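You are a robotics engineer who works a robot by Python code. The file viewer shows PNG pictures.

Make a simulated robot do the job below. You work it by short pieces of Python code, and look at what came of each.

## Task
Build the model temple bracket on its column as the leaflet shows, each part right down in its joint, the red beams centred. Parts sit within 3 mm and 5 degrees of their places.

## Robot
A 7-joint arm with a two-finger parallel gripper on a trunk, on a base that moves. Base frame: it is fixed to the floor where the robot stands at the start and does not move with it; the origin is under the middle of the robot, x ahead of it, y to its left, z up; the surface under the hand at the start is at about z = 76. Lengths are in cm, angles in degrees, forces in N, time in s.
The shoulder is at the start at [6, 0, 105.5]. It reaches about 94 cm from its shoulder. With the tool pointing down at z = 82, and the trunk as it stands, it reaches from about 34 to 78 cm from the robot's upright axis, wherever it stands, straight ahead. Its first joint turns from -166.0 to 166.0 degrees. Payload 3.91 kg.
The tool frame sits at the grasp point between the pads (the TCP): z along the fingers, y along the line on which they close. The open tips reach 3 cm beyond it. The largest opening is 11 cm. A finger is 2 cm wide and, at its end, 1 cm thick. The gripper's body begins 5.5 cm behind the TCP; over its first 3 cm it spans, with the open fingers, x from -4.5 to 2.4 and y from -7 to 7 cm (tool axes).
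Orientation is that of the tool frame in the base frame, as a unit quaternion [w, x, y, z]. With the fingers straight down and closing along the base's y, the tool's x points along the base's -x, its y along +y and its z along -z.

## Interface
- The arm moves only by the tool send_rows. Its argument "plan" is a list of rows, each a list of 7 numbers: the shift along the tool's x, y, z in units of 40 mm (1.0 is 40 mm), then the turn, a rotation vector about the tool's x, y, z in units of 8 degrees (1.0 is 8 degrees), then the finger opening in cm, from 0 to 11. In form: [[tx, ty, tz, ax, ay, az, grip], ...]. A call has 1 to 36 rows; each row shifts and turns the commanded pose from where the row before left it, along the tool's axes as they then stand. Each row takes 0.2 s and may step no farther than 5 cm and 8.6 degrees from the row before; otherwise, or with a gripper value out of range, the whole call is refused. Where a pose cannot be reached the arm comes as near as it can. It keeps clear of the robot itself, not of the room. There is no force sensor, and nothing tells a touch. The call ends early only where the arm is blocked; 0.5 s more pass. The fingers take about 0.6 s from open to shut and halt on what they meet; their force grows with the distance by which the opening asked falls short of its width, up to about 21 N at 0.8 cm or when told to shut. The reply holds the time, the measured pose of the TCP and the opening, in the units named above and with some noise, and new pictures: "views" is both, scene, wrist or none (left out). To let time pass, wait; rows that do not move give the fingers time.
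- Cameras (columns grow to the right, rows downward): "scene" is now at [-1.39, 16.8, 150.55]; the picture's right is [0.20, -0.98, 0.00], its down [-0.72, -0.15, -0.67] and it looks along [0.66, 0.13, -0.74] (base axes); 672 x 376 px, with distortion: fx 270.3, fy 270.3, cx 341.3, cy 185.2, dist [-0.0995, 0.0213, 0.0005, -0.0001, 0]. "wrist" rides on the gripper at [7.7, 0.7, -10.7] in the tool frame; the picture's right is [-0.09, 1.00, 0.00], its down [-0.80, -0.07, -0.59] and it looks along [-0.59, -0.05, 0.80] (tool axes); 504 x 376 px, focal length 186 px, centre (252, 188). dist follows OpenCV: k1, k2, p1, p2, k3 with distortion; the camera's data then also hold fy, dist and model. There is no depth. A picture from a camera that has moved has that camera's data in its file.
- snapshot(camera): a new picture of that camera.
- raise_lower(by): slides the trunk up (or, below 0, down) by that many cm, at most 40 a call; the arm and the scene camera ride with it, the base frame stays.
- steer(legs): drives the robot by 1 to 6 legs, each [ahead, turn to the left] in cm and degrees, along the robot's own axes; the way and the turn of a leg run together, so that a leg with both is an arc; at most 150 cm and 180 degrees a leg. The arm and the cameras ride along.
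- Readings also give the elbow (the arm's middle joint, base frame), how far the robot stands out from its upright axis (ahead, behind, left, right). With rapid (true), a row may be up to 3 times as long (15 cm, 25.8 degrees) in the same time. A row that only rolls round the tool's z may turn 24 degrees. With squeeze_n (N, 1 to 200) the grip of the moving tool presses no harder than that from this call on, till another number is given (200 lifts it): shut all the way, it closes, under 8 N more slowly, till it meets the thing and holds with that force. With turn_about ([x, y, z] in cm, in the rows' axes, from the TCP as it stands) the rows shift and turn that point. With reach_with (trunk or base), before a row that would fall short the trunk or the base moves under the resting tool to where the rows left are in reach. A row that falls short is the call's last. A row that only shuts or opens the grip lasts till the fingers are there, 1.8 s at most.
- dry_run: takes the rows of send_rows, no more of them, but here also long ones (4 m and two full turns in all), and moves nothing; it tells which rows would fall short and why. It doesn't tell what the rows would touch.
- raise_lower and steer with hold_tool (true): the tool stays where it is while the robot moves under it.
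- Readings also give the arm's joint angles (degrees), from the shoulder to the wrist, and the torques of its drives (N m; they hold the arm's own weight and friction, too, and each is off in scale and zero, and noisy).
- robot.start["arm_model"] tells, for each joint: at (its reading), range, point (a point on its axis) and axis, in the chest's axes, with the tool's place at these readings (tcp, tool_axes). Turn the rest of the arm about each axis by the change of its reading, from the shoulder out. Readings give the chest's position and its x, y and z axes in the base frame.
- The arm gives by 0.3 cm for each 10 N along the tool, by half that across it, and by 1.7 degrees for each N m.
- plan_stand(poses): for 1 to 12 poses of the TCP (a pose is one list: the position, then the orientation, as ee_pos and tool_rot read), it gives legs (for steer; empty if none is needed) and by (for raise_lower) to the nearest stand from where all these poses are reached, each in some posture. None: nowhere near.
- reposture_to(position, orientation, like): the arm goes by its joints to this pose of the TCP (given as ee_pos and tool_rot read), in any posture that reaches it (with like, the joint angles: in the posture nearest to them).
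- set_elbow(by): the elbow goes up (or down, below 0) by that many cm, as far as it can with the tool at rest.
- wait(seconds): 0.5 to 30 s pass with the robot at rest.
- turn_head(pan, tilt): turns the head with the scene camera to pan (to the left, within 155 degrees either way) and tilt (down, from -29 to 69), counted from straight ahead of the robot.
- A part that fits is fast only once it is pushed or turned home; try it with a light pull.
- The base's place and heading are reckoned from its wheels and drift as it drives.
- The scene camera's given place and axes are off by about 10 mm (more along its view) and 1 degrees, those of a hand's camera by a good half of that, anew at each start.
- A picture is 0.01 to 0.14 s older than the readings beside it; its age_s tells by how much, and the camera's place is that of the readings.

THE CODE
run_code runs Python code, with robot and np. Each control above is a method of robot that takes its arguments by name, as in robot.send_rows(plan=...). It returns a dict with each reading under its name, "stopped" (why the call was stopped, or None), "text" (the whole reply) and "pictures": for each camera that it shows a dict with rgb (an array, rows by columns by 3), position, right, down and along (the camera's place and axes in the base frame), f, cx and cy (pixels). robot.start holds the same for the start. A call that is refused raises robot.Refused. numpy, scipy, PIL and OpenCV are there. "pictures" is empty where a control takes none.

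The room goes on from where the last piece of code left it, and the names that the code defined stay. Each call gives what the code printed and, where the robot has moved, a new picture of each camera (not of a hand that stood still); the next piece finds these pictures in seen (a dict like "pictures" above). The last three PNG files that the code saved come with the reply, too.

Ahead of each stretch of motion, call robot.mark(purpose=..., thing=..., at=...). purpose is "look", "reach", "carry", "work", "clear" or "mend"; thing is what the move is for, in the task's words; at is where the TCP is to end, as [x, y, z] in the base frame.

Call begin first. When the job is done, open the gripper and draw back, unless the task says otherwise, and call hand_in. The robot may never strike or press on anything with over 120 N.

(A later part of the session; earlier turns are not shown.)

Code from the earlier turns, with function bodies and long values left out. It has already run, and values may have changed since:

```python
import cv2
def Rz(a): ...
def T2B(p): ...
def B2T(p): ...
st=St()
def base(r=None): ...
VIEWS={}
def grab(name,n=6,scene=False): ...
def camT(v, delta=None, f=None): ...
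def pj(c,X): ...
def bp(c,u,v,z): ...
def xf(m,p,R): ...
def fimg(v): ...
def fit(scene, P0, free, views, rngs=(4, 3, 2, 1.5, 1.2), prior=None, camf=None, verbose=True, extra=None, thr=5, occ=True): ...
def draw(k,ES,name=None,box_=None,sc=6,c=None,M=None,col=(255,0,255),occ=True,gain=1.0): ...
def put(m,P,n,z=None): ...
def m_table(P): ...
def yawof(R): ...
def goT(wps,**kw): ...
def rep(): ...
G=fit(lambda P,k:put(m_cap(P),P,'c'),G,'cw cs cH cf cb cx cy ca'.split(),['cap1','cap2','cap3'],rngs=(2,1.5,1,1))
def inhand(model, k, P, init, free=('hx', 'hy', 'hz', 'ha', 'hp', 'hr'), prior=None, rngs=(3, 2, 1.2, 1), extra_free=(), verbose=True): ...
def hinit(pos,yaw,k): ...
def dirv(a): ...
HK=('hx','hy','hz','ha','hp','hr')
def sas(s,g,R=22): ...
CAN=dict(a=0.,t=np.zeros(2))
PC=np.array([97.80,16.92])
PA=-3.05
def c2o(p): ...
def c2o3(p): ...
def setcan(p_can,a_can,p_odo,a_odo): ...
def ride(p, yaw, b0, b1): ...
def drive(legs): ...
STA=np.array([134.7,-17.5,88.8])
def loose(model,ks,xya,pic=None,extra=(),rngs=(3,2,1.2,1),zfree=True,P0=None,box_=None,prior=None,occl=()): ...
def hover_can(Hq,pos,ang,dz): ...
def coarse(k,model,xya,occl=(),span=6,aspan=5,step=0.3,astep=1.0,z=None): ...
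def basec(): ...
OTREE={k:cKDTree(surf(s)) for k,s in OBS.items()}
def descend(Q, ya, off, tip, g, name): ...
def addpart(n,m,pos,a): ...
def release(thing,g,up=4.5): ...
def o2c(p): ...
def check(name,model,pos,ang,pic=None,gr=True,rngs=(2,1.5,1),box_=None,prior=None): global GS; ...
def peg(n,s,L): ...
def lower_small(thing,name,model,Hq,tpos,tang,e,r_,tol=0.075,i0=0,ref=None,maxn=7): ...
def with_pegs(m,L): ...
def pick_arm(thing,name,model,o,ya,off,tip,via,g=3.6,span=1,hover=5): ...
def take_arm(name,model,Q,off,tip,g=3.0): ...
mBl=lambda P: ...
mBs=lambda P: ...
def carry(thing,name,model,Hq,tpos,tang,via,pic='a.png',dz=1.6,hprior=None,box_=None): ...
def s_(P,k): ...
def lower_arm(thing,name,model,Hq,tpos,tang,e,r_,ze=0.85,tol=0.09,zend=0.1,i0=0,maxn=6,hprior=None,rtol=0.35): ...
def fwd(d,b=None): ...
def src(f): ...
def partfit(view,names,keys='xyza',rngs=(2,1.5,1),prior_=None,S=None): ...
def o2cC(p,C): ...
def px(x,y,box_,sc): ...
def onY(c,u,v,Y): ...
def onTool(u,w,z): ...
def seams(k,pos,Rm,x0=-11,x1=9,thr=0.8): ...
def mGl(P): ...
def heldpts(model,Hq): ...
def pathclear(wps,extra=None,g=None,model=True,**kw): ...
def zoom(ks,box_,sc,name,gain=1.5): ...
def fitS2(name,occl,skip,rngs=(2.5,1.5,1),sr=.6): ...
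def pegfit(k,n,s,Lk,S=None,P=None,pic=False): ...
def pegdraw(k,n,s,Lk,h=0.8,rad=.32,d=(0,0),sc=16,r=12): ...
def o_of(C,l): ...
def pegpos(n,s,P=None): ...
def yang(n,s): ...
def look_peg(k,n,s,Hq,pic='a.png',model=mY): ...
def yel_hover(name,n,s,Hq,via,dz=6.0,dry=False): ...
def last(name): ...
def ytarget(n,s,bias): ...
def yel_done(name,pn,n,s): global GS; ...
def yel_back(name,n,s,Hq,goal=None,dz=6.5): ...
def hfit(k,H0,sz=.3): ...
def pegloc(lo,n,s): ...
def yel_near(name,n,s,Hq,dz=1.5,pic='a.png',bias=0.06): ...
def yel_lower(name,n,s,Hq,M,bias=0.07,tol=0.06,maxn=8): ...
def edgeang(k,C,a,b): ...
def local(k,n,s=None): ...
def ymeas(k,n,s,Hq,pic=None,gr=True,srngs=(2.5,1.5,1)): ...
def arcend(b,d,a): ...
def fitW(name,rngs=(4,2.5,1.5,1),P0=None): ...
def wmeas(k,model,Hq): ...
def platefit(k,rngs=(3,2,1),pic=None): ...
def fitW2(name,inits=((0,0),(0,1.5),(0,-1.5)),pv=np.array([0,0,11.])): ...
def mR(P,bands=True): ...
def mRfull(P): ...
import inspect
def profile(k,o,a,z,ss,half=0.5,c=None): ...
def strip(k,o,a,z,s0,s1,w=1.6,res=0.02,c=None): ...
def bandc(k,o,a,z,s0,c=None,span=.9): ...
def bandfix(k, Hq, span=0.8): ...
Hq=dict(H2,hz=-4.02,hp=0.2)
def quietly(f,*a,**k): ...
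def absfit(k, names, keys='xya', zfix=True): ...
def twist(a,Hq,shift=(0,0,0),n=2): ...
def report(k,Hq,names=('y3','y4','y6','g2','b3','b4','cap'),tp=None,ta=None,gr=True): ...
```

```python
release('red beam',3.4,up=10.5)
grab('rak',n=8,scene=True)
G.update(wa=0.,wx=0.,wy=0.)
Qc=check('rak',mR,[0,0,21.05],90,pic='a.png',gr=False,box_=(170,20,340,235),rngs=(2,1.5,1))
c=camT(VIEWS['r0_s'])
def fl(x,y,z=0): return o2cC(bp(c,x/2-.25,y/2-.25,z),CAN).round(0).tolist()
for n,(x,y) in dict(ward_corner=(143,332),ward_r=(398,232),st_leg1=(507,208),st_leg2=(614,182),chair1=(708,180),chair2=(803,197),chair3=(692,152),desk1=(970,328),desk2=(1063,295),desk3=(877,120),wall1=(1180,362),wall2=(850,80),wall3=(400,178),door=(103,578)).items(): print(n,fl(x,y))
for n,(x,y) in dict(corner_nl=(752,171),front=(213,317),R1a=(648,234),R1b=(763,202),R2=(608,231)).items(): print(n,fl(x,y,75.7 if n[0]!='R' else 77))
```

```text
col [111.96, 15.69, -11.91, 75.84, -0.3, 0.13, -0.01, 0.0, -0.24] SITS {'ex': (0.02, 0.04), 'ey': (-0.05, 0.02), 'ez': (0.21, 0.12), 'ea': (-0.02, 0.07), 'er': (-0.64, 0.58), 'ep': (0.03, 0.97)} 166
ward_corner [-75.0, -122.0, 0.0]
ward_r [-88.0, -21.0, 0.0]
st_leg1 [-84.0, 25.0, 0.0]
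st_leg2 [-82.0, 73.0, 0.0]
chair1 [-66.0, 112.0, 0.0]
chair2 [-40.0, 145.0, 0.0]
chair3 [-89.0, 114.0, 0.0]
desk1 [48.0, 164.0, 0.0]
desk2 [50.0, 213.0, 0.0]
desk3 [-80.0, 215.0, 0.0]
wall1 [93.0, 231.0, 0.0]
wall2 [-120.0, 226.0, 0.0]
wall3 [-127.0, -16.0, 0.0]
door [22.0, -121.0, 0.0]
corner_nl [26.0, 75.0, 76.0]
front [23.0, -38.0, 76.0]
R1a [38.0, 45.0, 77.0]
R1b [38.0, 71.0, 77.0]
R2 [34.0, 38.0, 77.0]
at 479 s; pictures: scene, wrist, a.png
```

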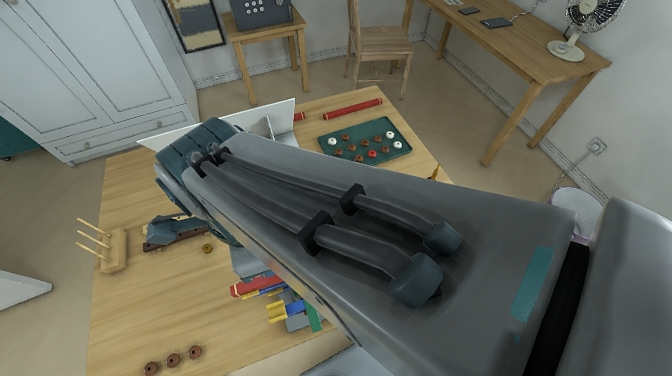

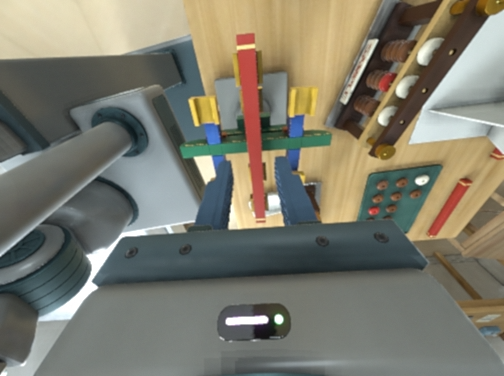

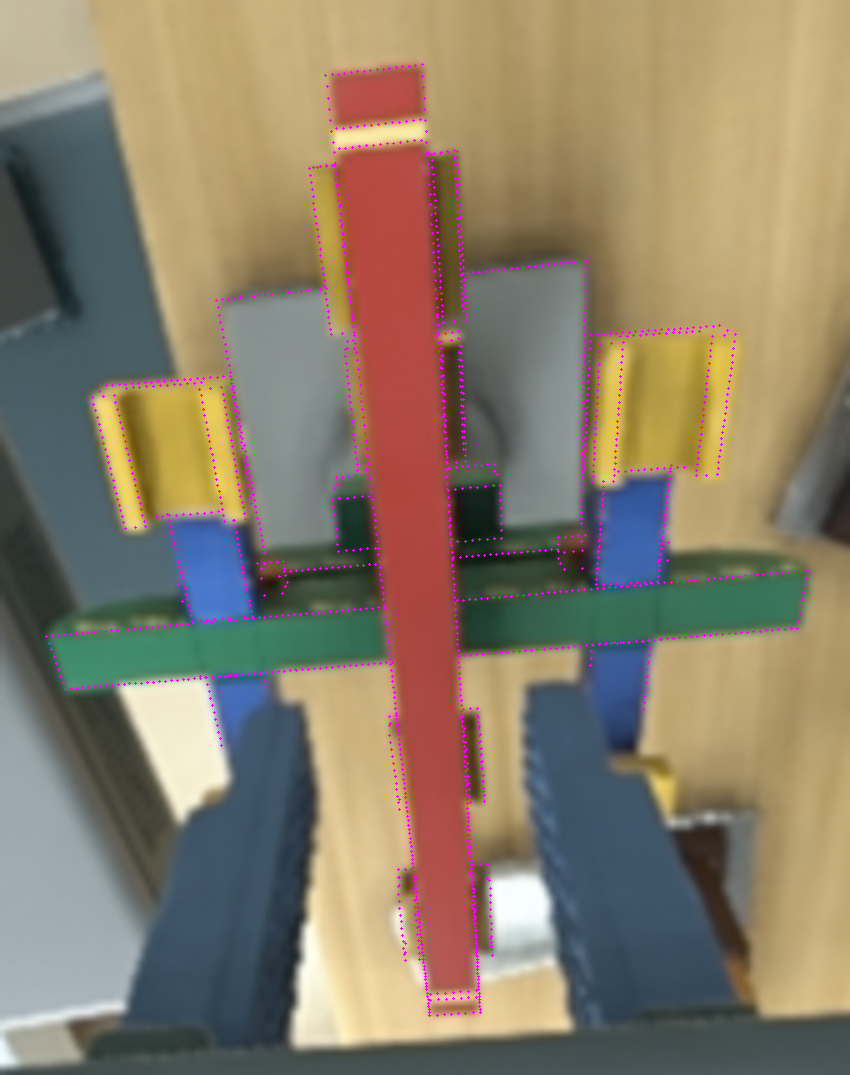

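```python
addpart('r1',mR,[0.02,-0.03,21.12],90.0)
G.update(b2_a=90.,b2_x=0.02,y3_x=0.03,y8_x=0.0,y3_y=-10.08,b3_a=87.5,b4_a=89.3,y6_x=-6.23,y7_x=-5.72,y6_a=267.3,y6_y=-6.1,y4_y=-6.08,g2_a=180.)
G.update({f:VIEWS['rak']['S'][f] for f in('px','py')},pa=-12.08)
setcan(PC,PA,[G['px'],G['py']],G['pa']); print(basec(),o2cC(B2T(st.p),CAN))
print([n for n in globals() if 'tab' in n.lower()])
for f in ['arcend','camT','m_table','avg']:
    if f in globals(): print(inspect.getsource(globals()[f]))
b1=arcend(base(),-25.5,-6.5); print(b1,o2c(b1)); print(sas(b1,c2o([28,-70,-1.3])))
```

```text
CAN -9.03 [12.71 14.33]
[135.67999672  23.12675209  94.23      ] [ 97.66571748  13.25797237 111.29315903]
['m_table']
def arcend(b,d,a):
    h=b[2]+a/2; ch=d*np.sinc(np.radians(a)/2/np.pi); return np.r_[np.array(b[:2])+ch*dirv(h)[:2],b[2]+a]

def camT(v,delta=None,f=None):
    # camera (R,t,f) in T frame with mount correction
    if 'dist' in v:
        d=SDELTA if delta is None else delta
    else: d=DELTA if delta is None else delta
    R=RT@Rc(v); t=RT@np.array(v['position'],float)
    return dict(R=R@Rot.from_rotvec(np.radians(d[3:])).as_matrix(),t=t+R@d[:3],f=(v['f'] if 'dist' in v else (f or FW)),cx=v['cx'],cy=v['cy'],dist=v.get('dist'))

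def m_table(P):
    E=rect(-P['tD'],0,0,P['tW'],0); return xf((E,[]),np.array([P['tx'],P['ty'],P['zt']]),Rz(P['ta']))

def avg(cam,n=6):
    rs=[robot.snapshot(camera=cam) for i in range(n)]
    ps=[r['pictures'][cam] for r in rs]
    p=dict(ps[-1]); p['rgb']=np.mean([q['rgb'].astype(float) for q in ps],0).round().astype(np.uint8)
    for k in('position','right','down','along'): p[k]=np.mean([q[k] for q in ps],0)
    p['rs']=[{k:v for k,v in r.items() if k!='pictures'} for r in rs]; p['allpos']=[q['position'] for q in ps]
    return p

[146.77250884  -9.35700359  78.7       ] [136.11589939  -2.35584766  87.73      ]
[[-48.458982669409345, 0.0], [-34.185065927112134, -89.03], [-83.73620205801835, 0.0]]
at 479 s; pictures: none, as the robot has not moved
```

```python
def tabC(P,C=None):
    C=C or CAN; return xf(m_table(P),np.r_[C['t'],0],Rz(C['a']))
P=dict(G,tD=82,tW=113)
draw('r0_s',tabC(P),'a.png',(0,0,672,376),2)
P=fit(lambda P,k:tabC(P),P,['tx','ty','ta','tD','tW'],['r0_s'],rngs=(8,5,3,2,1.5))
draw('r0_s',tabC(P),'b.png',(0,0,672,376),2,M=fit.M); PT=P
```

```text
tx=106.595(0.07) ty=-40.295(0.06) ta=-1.454(0.06) tD=84.016(0.08) tW=113.575(0.06)
   {'r0_s': (186, 0.15)}
at 479 s; pictures: a.png, b.png
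```

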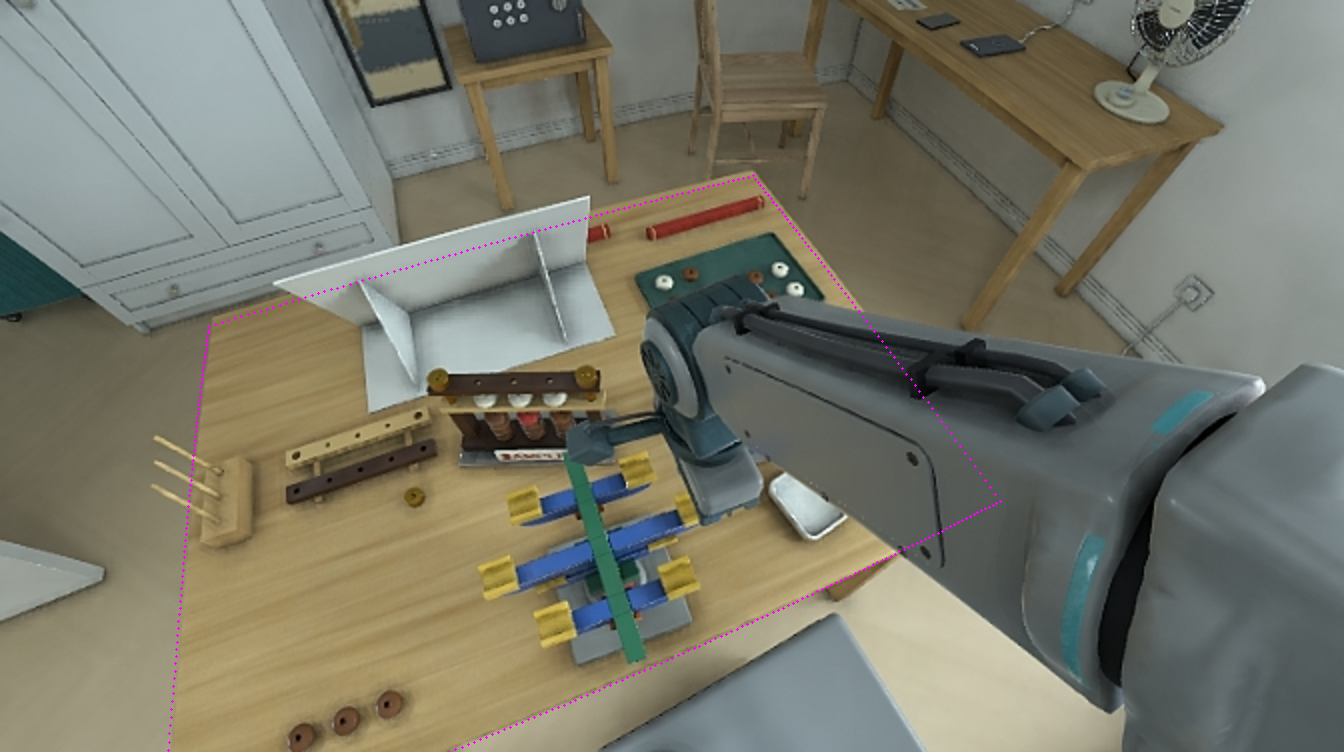

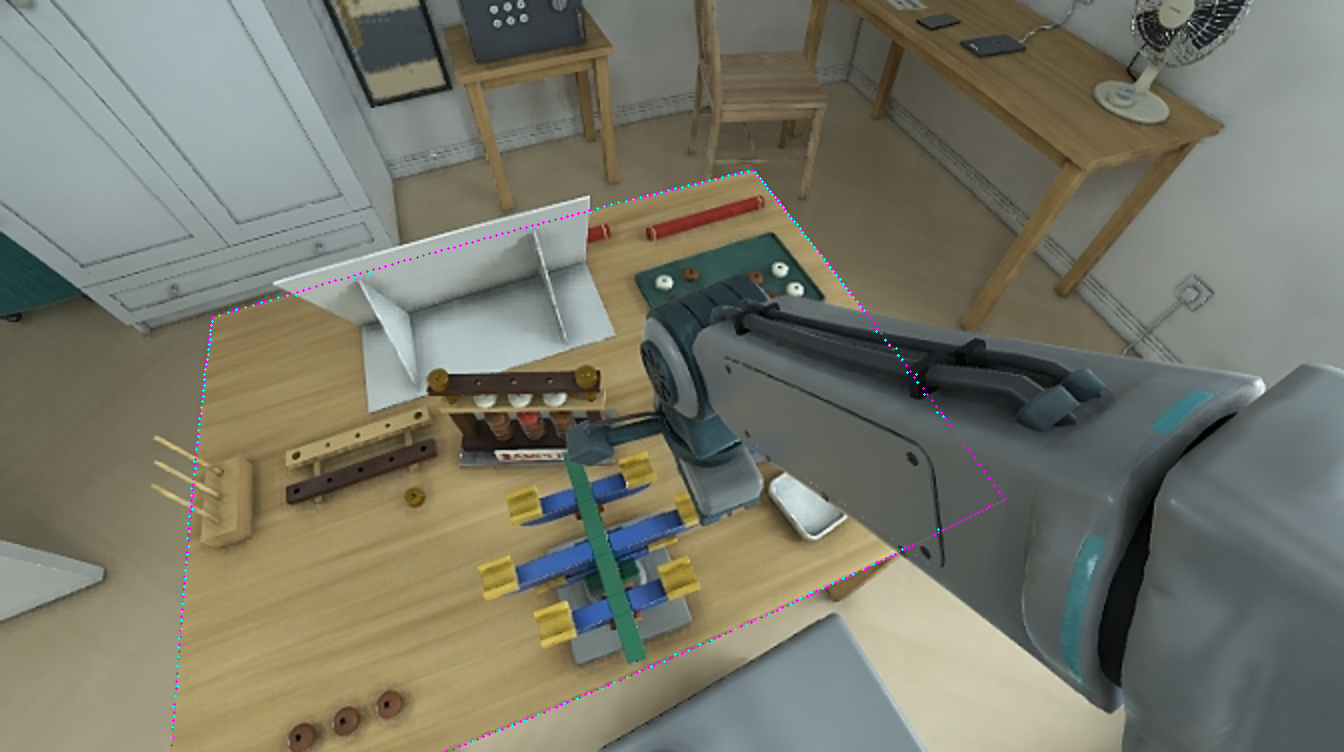

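```python
G.update({k:PT[k] for k in('tx','ty','ta','tD','tW')})
def locT(k,exp,pic='a.png',occl=()):
    # my place by the table's outline in a scene picture; exp: expected canonical base pose
    b=base(); v=VIEWS[k]; c=camT(v)
    def scn(P,kk):
        a=b[2]-P['bh']; t=b[:2]-Rz(a)[:2,:2]@np.array([P['bx'],P['by']]); E,S=tabC(G,dict(a=a,t=t)); return E,list(occl)
    # coarse search
    im=cv2.GaussianBlur(fimg(v),(0,0),1.5); gx=cv2.Sobel(im,cv2.CV_32F,1,0)/8; gy=cv2.Sobel(im,cv2.CV_32F,0,1)/8; H,W=im.shape[:2]
    E=np.array(m_table(G)[0]); t=np.linspace(0,1,60); X=np.concatenate([e[0]+(e[1]-e[0])*t[:,None] for e in E]); T_=np.concatenate([np.tile((e[1]-e[0])/np.linalg.norm(e[1]-e[0]),(60,1)) for e in E])
    best=(-1,); d=np.arange(-10,10.1,.5); D=np.array([[x,y] for x in d for y in d])
    for h in exp[2]+np.arange(-8,8.1,.5):
        R=Rz(b[2]-h); XX=(X[None]-np.c_[D+exp[:2],np.zeros(len(D))][:,None])@R.T+np.r_[b[:2],0]
        cam=(XX-c['t'])@c['R']; u=pj(c,XX); tt=pj(c,XX+(T_@R.T)*.01)-u; tt/=np.linalg.norm(tt,axis=-1,keepdims=True)+1e-9
        ins=(u[...,0]>0)&(u[...,0]<W-1)&(u[...,1]>0)&(u[...,1]<H-1)&(cam[...,2]>5)&(np.hypot(cam[...,0],cam[...,1])<1.7*cam[...,2])
        ui=np.clip(np.nan_to_num(u[...,0]).round(),0,W-1).astype(int); vi=np.clip(np.nan_to_num(u[...,1]).round(),0,H-1).astype(int)
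        gn=np.linalg.norm(gx[vi,ui]*-tt[...,1:2]+gy[vi,ui]*tt[...,0:1],axis=-1); gt=np.linalg.norm(gx[vi,ui]*tt[...,0:1]+gy[vi,ui]*tt[...,1:2],axis=-1)
        s=(np.clip(gn-gt,0,8)*ins).mean(1); j=s.argmax()
        if s[j]>best[0]: best=(s[j],*(D[j]+exp[:2]),h)
    print('coarse',np.round(best,2))
    P=fit(scn,dict(bx=best[1],by=best[2],bh=best[3]),['bx','by','bh'],[k],rngs=(4,3,2,1.5),prior=dict(bx=2,by=2,bh=2))
    if pic: draw(k,scn(P,k),pic,(0,0,672,376),2,M=fit.M)
    setcan([P['bx'],P['by']],P['bh'],b[:2],b[2]); print('base canonical',basec().round(2))
C0=dict(CAN); locT('r0_s',basec()+[3,-2,2],pic=None); CAN.update(C0)
robot.mark(purpose='reach',thing='red beam',at=list(T2B(c2o3([33,28.6,79.6]))))
GO1=np.array([30,-69.5,-1.4])
drive([[-25.5,-6.5]]+sas(b1,c2o(GO1)))
grab('rbx',n=4,scene=True); locT('rbx_s',GO1)
```

```text
coarse [  4.04 135.68  23.13  94.23]
bx=135.680(0.03) by=23.126(0.08) bh=94.230(0.05)
   {'r0_s': (186, 0.15)}
CAN -9.03 [12.71 14.33]
base canonical [135.68  23.13  94.23]
stop None leg 3 base [ 31.87 -56.09 -11.8 ] chest z [0.002, -0.0225, 0.9997]
t 491.8 T [ 33.52 -17.24 111.41] yaw -19.51 tilt [ 0.19 -0.03] err [ 0.64 -0.41  0.11] grip 3.43 J [-72.4, 11.2, 39.3, 106.6, -7.4, 66.0, 121.8] tq [-0.66, -10.68, 0.7, -8.16, -0.16, -0.01, -0.08]
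coarse [  4.34  28.5  -69.5   -0.9 ]
bx=28.502(0.10) by=-70.223(0.08) bh=-0.822(0.07)
   {'rbx_s': (181, 0.27)}
CAN -10.98 [17.26 18.28]
base canonical [ 28.5  -70.22  -0.82]
at 492 s; pictures: scene, wrist, a.png
```

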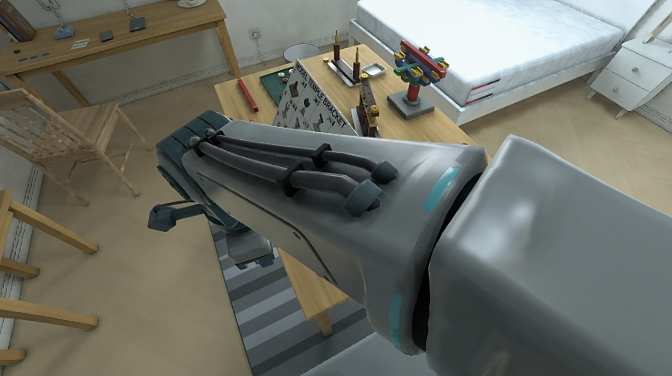

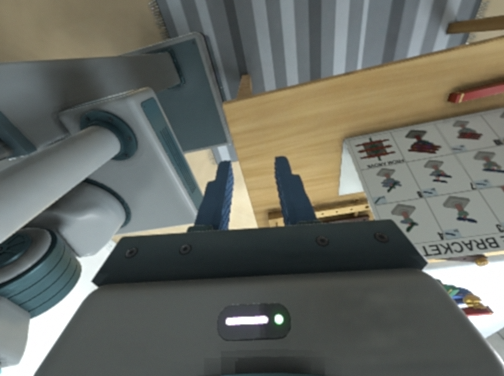

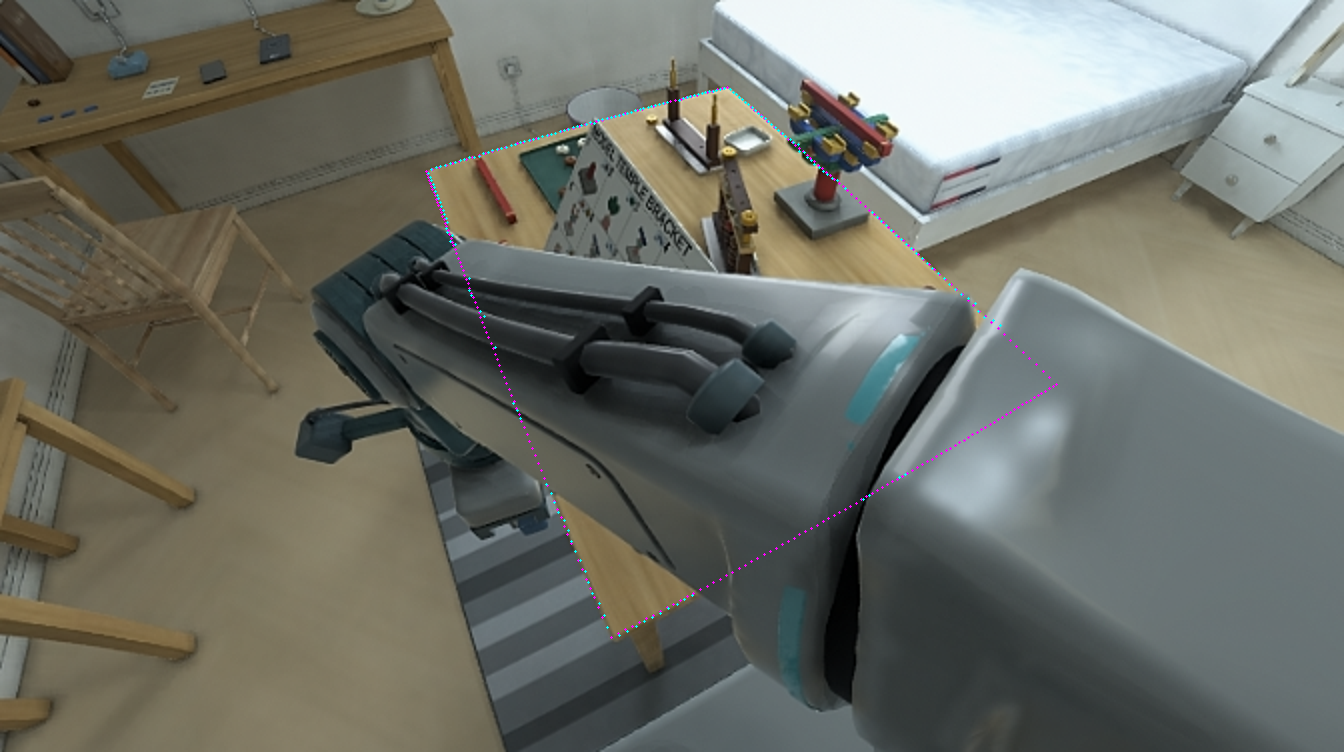

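```python
GO2=np.array([-8.5,22.5,-91.4]); legs=sas(base(),c2o(GO2)); print(legs)
robot.mark(purpose='reach',thing='red beam',at=list(T2B(c2o3([33,28.6,79.6]))))
drive(legs)
grab('rby',n=4,scene=True); locT('rby_s',GO2)
```

```text
[[-17.035999827095075, 0.0], [-34.77926603774769, -90.57750720571018], [-69.96453590976095, 0.0]]
stop None leg 2 base [  15.7   40.5 -105.3] chest z [-0.0226, -0.0005, 0.9997]
t 500.7 T [ 54.1   36.64 111.24] yaw -112.80 tilt [ 0.22 -0.32] err [-0.72 -0.46 -0.05] grip 3.43 J [-72.4, 11.2, 39.3, 106.9, -7.5, 65.6, 122.0] tq [-0.4, -11.13, 0.54, -7.95, -0.23, -0.02, 0.0]
coarse [  5.08  -8.    23.   -92.4 ]
bx=-7.992(0.04) by=23.249(0.08) bh=-92.631(0.06)
   {'rby_s': (195, 0.31)}
CAN -12.67 [18.4  16.06]
base canonical [ -7.99  23.25 -92.63]
at 501 s; pictures: scene, wrist, a.png
```

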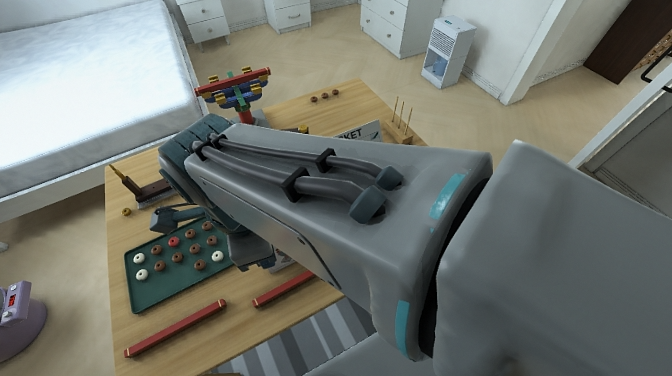

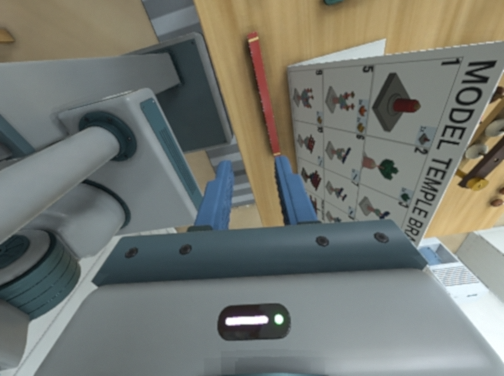

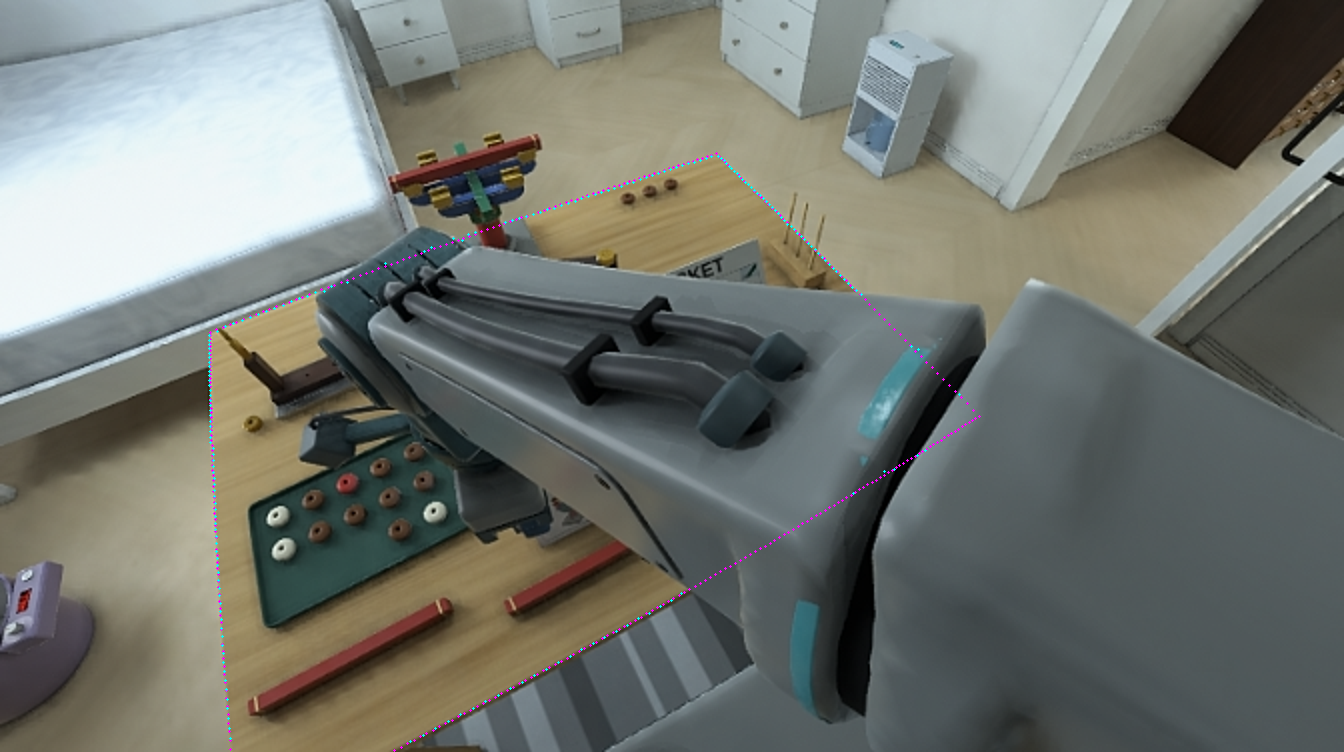

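```python
print([k for k in st.r if k not in('pictures',)])
g0=c2o([32.8,25,-90])
x=coarse('rby',mR(G),g0,span=3,aspan=6,step=.15,astep=.5)
Q=loose(mR,['rby'],x,rngs=(1.5,1,1),zfree=True)
draw('rby',put(mRfull(Q),Q,'o',Q['oz']),'a.png',(220,20,320,170),7)
print(o2c([Q['ox'],Q['oy'],Q['oa']]))
oo=(Q['ox'],Q['oy']); a=bandc('rby',oo,Q['oa'],Q['oz']+2.2,-12); b=bandc('rby',oo,Q['oa'],Q['oz']+2.2,12,span=.6); print(a,b,b-a)
print(list(OTREE))
ya=Q['oa']; gp=np.r_[oo,G['zt']+.95+2.95]-3.7*dirv(ya); print(gp,o2cC(gp,CAN))
wps=[(gp+[0,0,22],ya,3.4),(gp+[0,0,13.5],None,None)]
pathclear(wps+[(gp,None,None)],blend=5,model=False)
goT(wps+[(gp,None,None)],blend=5,dry=True)
# leaflet: foot corner and top corner from the picture
c=camT(VIEWS['rby']); print('foot',o2cC(bp(c,287,66,76),CAN).round(1),o2cC(bp(c,299,200,76),CAN).round(1))
```

```text
['stopped', 'text', 'time_s', 'ee_pos', 'tool_rot', 'grip_width', 'joint angles', 'joint torques', 'elbow', 'trunk travel left (down, up)', 'robot x, y, heading', 'stands out', 'chest position', 'chest axes', 'head pan, tilt', 'cut short']
coarse [  10.5    55.28   35.06 -102.67]
ox=55.036(0.03) oy=34.880(0.11) oa=-102.530(0.16) oz=75.680(0.15)
   {'rby': (99, 0.32)}
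[ 31.62163489  26.39324779 -89.86123317]
-12.468483411549828 12.454998655189112 24.92348206673894
['abacus', 'abase', 'rod1', 'rod1t', 'rod2', 'rod2t', 'fbase', 'tray', 'leaf', 'rods', 'holder', 'beads', 'ladder']
[55.83833735 38.49179994 79.6       ] [31.61267373 30.09323694 79.6       ]
11 rows {'leaf': (3.8, [32.0, 30.0, 80.0])}
11 every row is in reach
foot [39.2 31.  76. ] [37.6 -6.3 76. ]
at 501 s; pictures: scene, wrist, a.png
```

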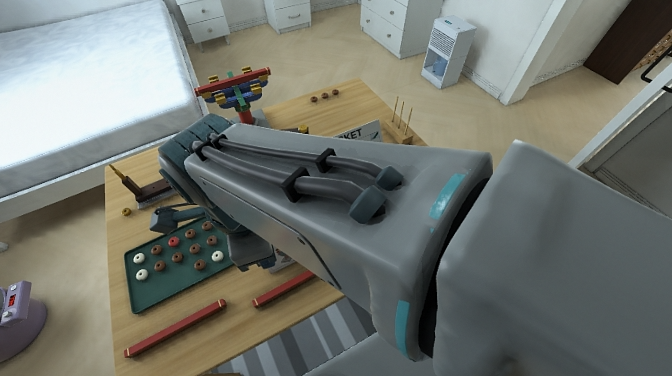

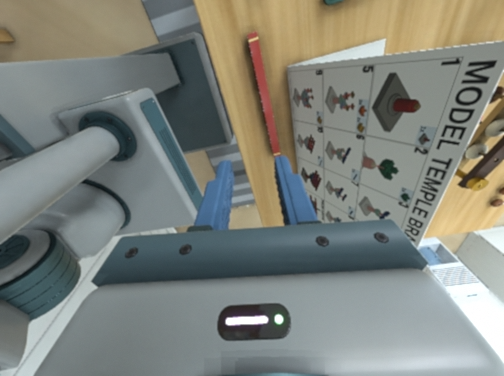

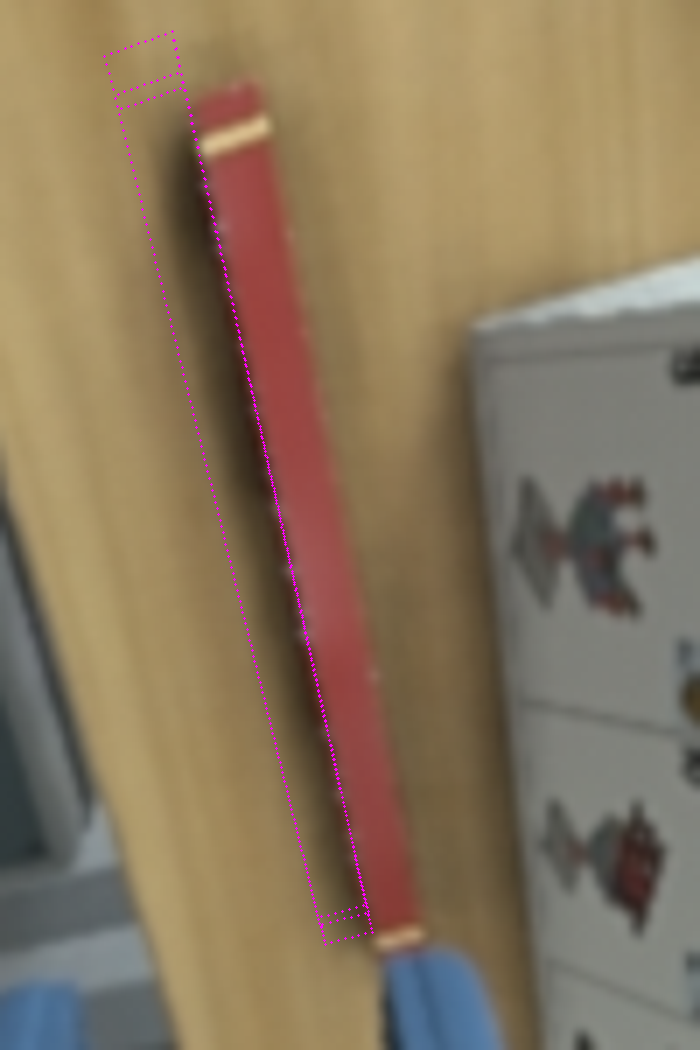

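```python
def frombands(k,u1,u2):
    c=camT(VIEWS[k]); a=bp(c,*u1,G['zt']+G['rh']); b=bp(c,*u2,G['zt']+G['rh']); print('band distance',np.linalg.norm(a-b).round(2))
    m=(a+b)/2; return m[0],m[1],np.degrees(np.arctan2(*(b-a)[1::-1]))
B=(220,20,320,170)
x=frombands('rby',px(235,137,B,7),px(398,938,B,7))
Q=loose(mR,['rby'],x,rngs=(1.2,1,1),zfree=True)
draw('rby',put(mRfull(Q),Q,'o',Q['oz']),'a.png',B,7)
print(o2c([Q['ox'],Q['oy'],Q['oa']]), st.r['cut short'])
oo=(Q['ox'],Q['oy'])
ya=Q['oa']; gp=np.r_[oo,G['zt']+.95+2.95]-3.7*dirv(ya); print(gp,o2cC(gp,CAN))
wps=[(gp+[0,0,22],ya,3.4),(gp+[0,0,13.5],None,None)]
pathclear(wps+[(gp,None,None)],blend=5,model=False)
goT(wps+[(gp,None,None)],blend=5,dry=True)
L=OTREE['leaf'].data; print(L.min(0),L.max(0),L[L[:,2]<77][:,0].min(),L[L[:,2]>100][:,0].min())
print('top corner',o2cC(bp(c,502,40,101),CAN).round(1))
```

```text
band distance 23.97
ox=56.475(0.02) oy=33.052(0.04) oa=-102.620(0.13) oz=75.720(0.15)
   {'rby': (130, 0.18)}
[ 33.42715256  24.92547202 -89.95181833] leg 2
[57.28370763 36.66251202 79.6       ] [33.42404113 28.62547071 79.6       ]
11 rows {'leaf': (2.1, [33.0, 29.0, 80.0])}
11 every row is in reach
[ 38.  -11.2  75.7] [ 57.   31.5 101.2] 38.0 50.5
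top corner [ 54.2  30.5 101. ]
at 501 s; pictures: scene, wrist, a.png
```

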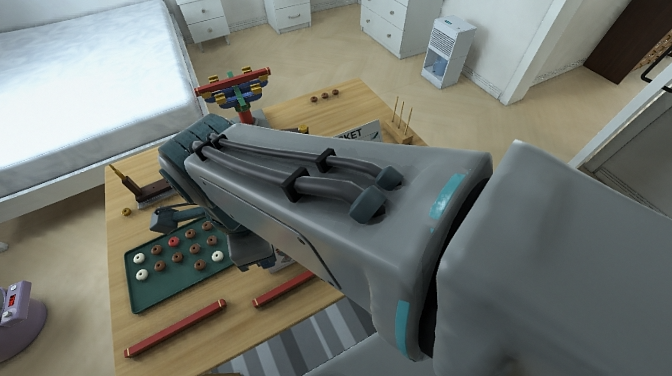

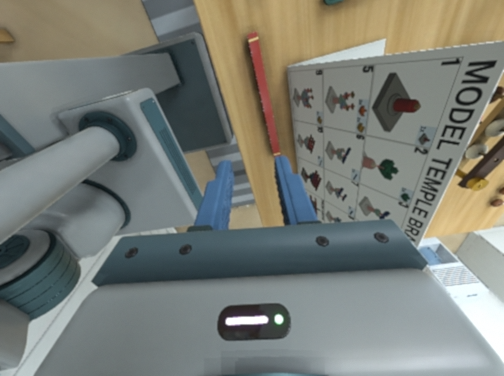

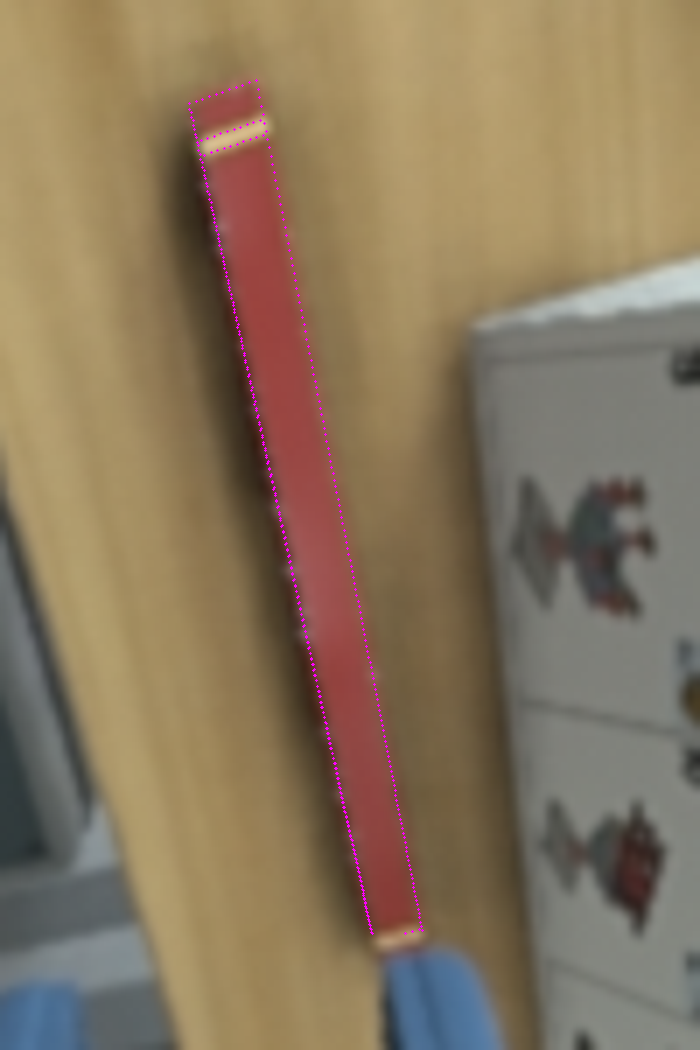

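```python
print(st.r['text'][:1200])
robot.mark(purpose='reach',thing='red beam',at=list(T2B(gp)))
r=goT(wps,blend=5); assert not r['stopped']
grab('rba')
Q=loose(mR,['rba'],(*oo,ya),rngs=(2,1.5,1),zfree=True)
draw('rba',put(mRfull(Q),Q,'o',Q['oz']),'a.png',(170,0,340,235),5)
oo=(Q['ox'],Q['oy']); a=bandc('rba',oo,Q['oa'],Q['oz']+2.2,-12); b=bandc('rba',oo,Q['oa'],Q['oz']+2.2,12,span=.6); print(a,b,b-a)
```

```text
time_s: 500.7
ee_pos: [41.16, 51.12, 111.18]
tool_rot: [0.003, 0.742, 0.67, 0.001]
grip_width: 3.43
joint angles: [-72.4, 11.2, 39.3, 106.9, -7.5, 65.6, 122.0]
joint torques: [-0.4, -11.13, 0.54, -7.95, -0.23, -0.02, 0.0]
elbow: [13.63, 36.96, 142.12]
trunk travel left (down, up): [-50.0, 11.0]
robot x, y, heading: [3.17, 43.32, -88.3]
stands out: [25.4, 25.3, 43.9, 26.2]
chest position: [0.91, 43.29, 105.73]
chest axes: [[0.0327, -0.9995, 0.0002], [0.9992, 0.0327, 0.0226], [-0.0226, -0.0005, 0.9997]]
head pan, tilt: [62.0, 56.0]
cut short: leg 2
t 503.1 T [56.8  36.   92.66] yaw -102.76 tilt [ 0.19 -0.41] err [-0.49 -0.66 -0.44] grip 3.43 J [-80.8, 30.9, 31.5, 115.4, -24.1, 41.1, 125.2] tq [-0.81, -15.43, 1.99, -5.89, -0.16, -0.04, -0.04]
ox=56.455(0.01) oy=33.101(0.01) oa=-102.668(0.08) oz=75.703(0.07)
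   {'rba': (168, 0.19)}
-11.996278450339537 12.039638651367568 24.035917101707106
at 503 s; pictures: scene, wrist, a.png
```

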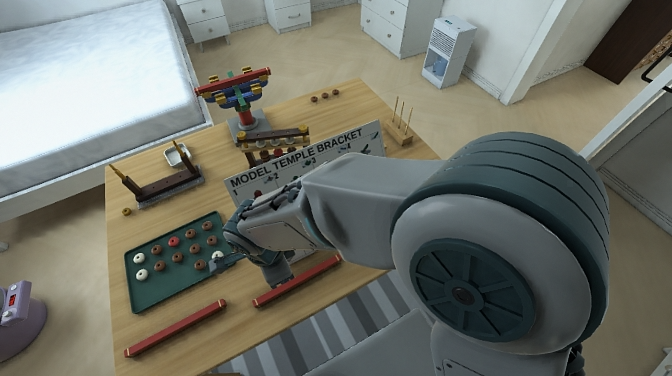

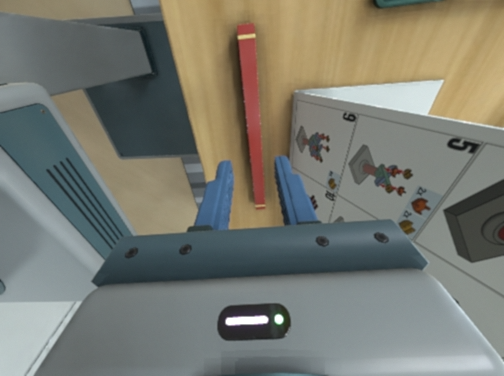

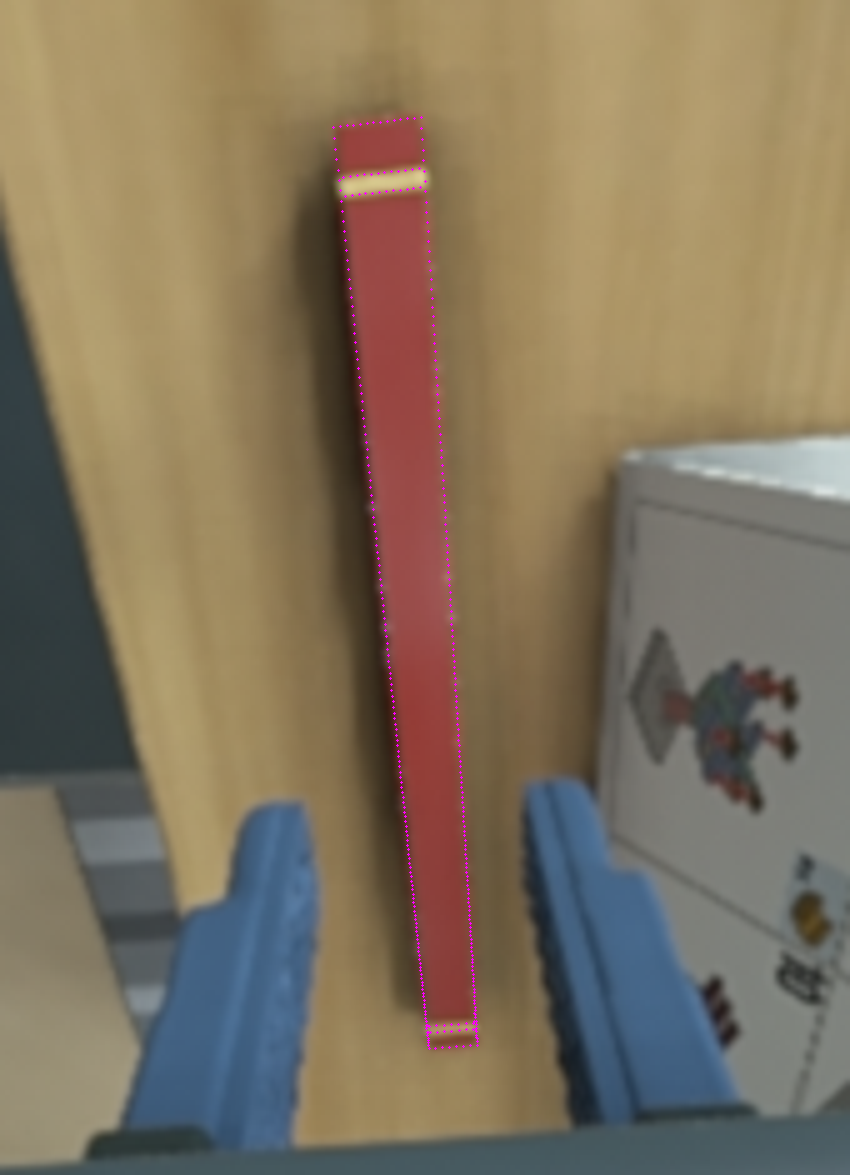

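```python
def take_red(name,Q,off=-3.7):
    descend(Q,Q['oa'],off,0.95,3.2,name)
    H0=hinit([Q['ox'],Q['oy'],G['zt']],0,name); H0=bandfix(name,dict(H0,hy=.04,ha=.25))
    Hq,scn=inhand(mR,name,G,H0,prior=dict(hx=.3,hy=.05,hz=.08,ha=.3,hp=.15,hr=.2),rngs=(1.5,1.2,1))
    draw(name,scn(Hq,name),'b.png',(190,0,320,235),5,gain=1.3); rep(); print(H0)
    return {k:Hq[k] for k in HK}
Hq=take_red('rbc',Q)
```

```text
t 505.8 T [57.51 36.7  79.79] yaw -102.46 tilt [ 0.22 -0.22] err [ 0.24 -0.01  0.19] grip 1.74 J [-89.8, 46.1, 21.3, 114.8, -35.6, 26.5, 135.3] tq [-0.82, -18.53, 1.57, -4.19, -0.16, 0.03, 0.01]
band shift -0.017 width 0.31
hx=3.714(0.01) hy=0.007(0.02) hz=-4.017(0.06) ha=-0.251(0.14) hp=0.040(0.15) hr=0.019(0.20)
   {'rbc': (96, 0.31)}
t 505.8 T [57.51 36.7  79.79] yaw -102.46 tilt [ 0.22 -0.22] err [ 0.24 -0.01  0.19] grip 1.74 J [-89.8, 46.1, 21.3, 114.8, -35.6, 26.5, 135.3] tq [-0.82, -18.53, 1.57, -4.19, -0.16, 0.03, 0.01]
{'hx': np.float64(3.7144276812640795), 'hy': 0.04, 'hz': np.float64(-4.098704671079965), 'ha': 0.25, 'hp': 0.0, 'hr': 0.0}
at 506 s; pictures: scene, wrist, b.png
```

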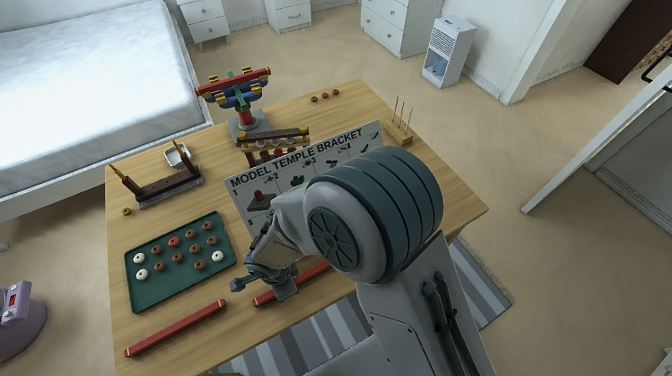

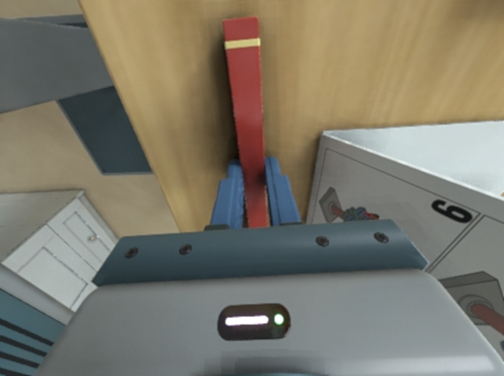

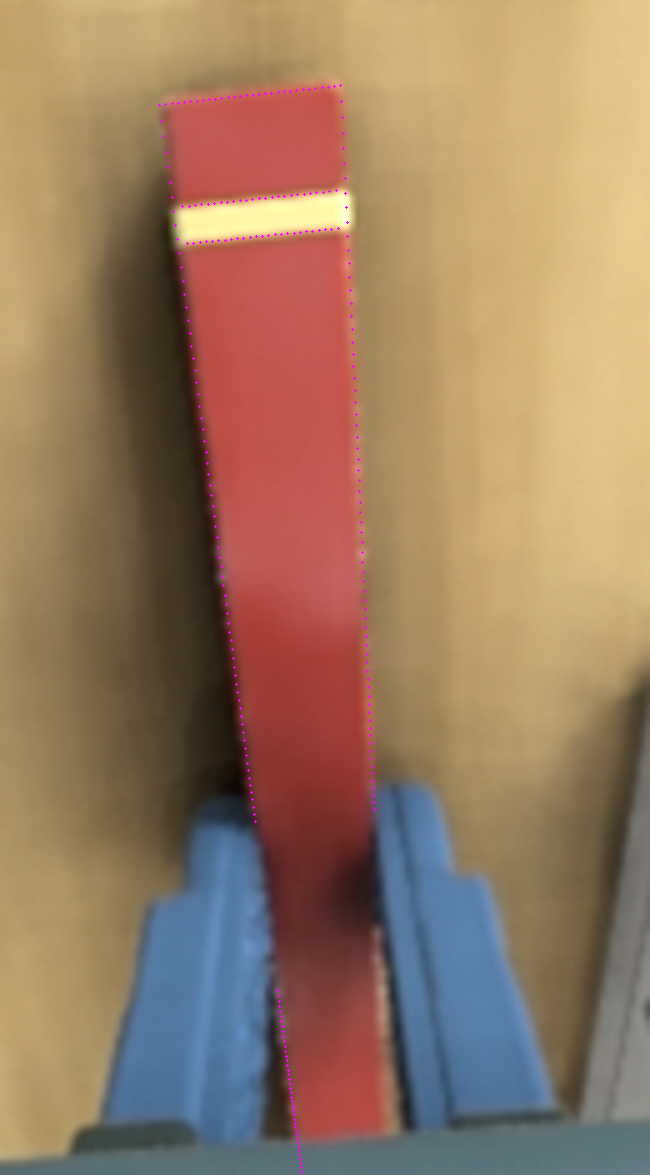

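```python
tpos=[-5.98,-0.03,21.1]; tang=88.0
tp,tR=hover_can(Hq,tpos,tang,7.5); print(tp)
q,y=ride(tp,yawof(tR),base(),STA); p=B2T(st.p)
wps=[(p+[0,0,9],None,None),(q,y,None)]
pathclear(wps,heldpts(mR,Hq),model=False,blend=6); goT(wps,blend=6,dry=True); print(o2cC(q,CAN),y)
GO3=np.array([30,-69.5,-1.4]); legs=sas(base(),c2o(GO3)); print(legs)
```

```text
[ 91.52155147  13.50381434 108.31446083]
15 rows {'leaf': (3.5, [33.0, 29.0, 81.0])}
15 every row is in reach
[ 34.39788745  -8.83331802 108.31446083] -108.8992506626982
[[69.32670513244047, 0.0], [35.03032981434354, 91.23136605969006], [19.742007039391453, 0.0]]
at 506 s; pictures: scene, wrist
```

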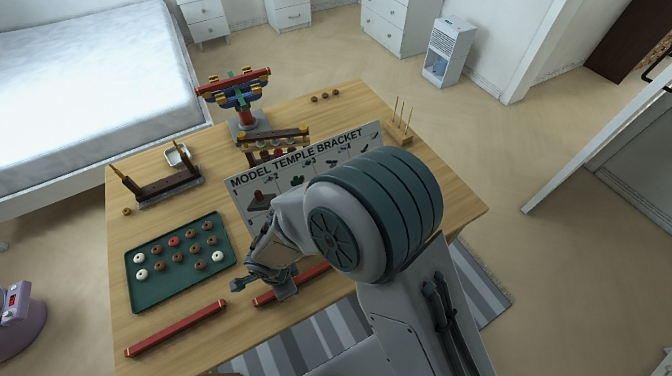

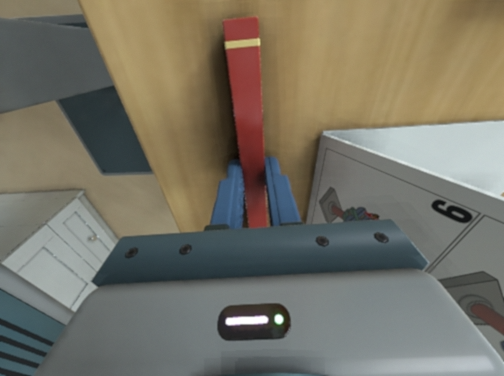

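```python
robot.mark(purpose='carry',thing='red beam',at=list(T2B(c2o3(tp-[0,0,7.5]))))
r=goT(wps,blend=6); assert not r['stopped']
drive(legs)
grab('rbz',n=4,scene=True); locT('rbz_s',GO3)
print(sas(base(),c2o(STA)))
```

```text
t 509.8 T [ 50.06   0.15 108.3 ] yaw -109.10 tilt [ 0.1  -0.23] err [ 0.04  0.24 -0.01] grip 1.74 J [-40.9, 26.3, 30.1, 90.8, -14.5, 67.6, 78.2] tq [-0.56, -16.9, 1.65, -8.38, -0.14, -0.02, -0.08]
stop None leg 2 base [ 32.76 -52.79 -14.4 ] chest z [0.0015, -0.0224, 0.9997]
t 518.7 T [ 72.23 -17.98 108.31] yaw -17.58 tilt [0.28 0.18] err [-0.57 -0.14 -0.01] grip 1.74 J [-40.9, 26.3, 30.2, 90.8, -14.5, 67.6, 77.8] tq [-0.77, -17.03, 1.51, -8.17, -0.14, 0.03, -0.03]
coarse [  6.5  30.5 -65.   -1.4]
bx=30.238(0.08) by=-64.910(0.04) bh=-1.799(0.05)
   {'rbz_s': (267, 0.82)}
CAN -12.6 [17.41 17.15]
base canonical [ 30.24 -64.91  -1.8 ]
[[81.22092357648582, 0.0], [34.78739467166735, 90.59867704283761], [28.437184702473036, 0.0]]
at 519 s; pictures: scene, wrist, a.png
```

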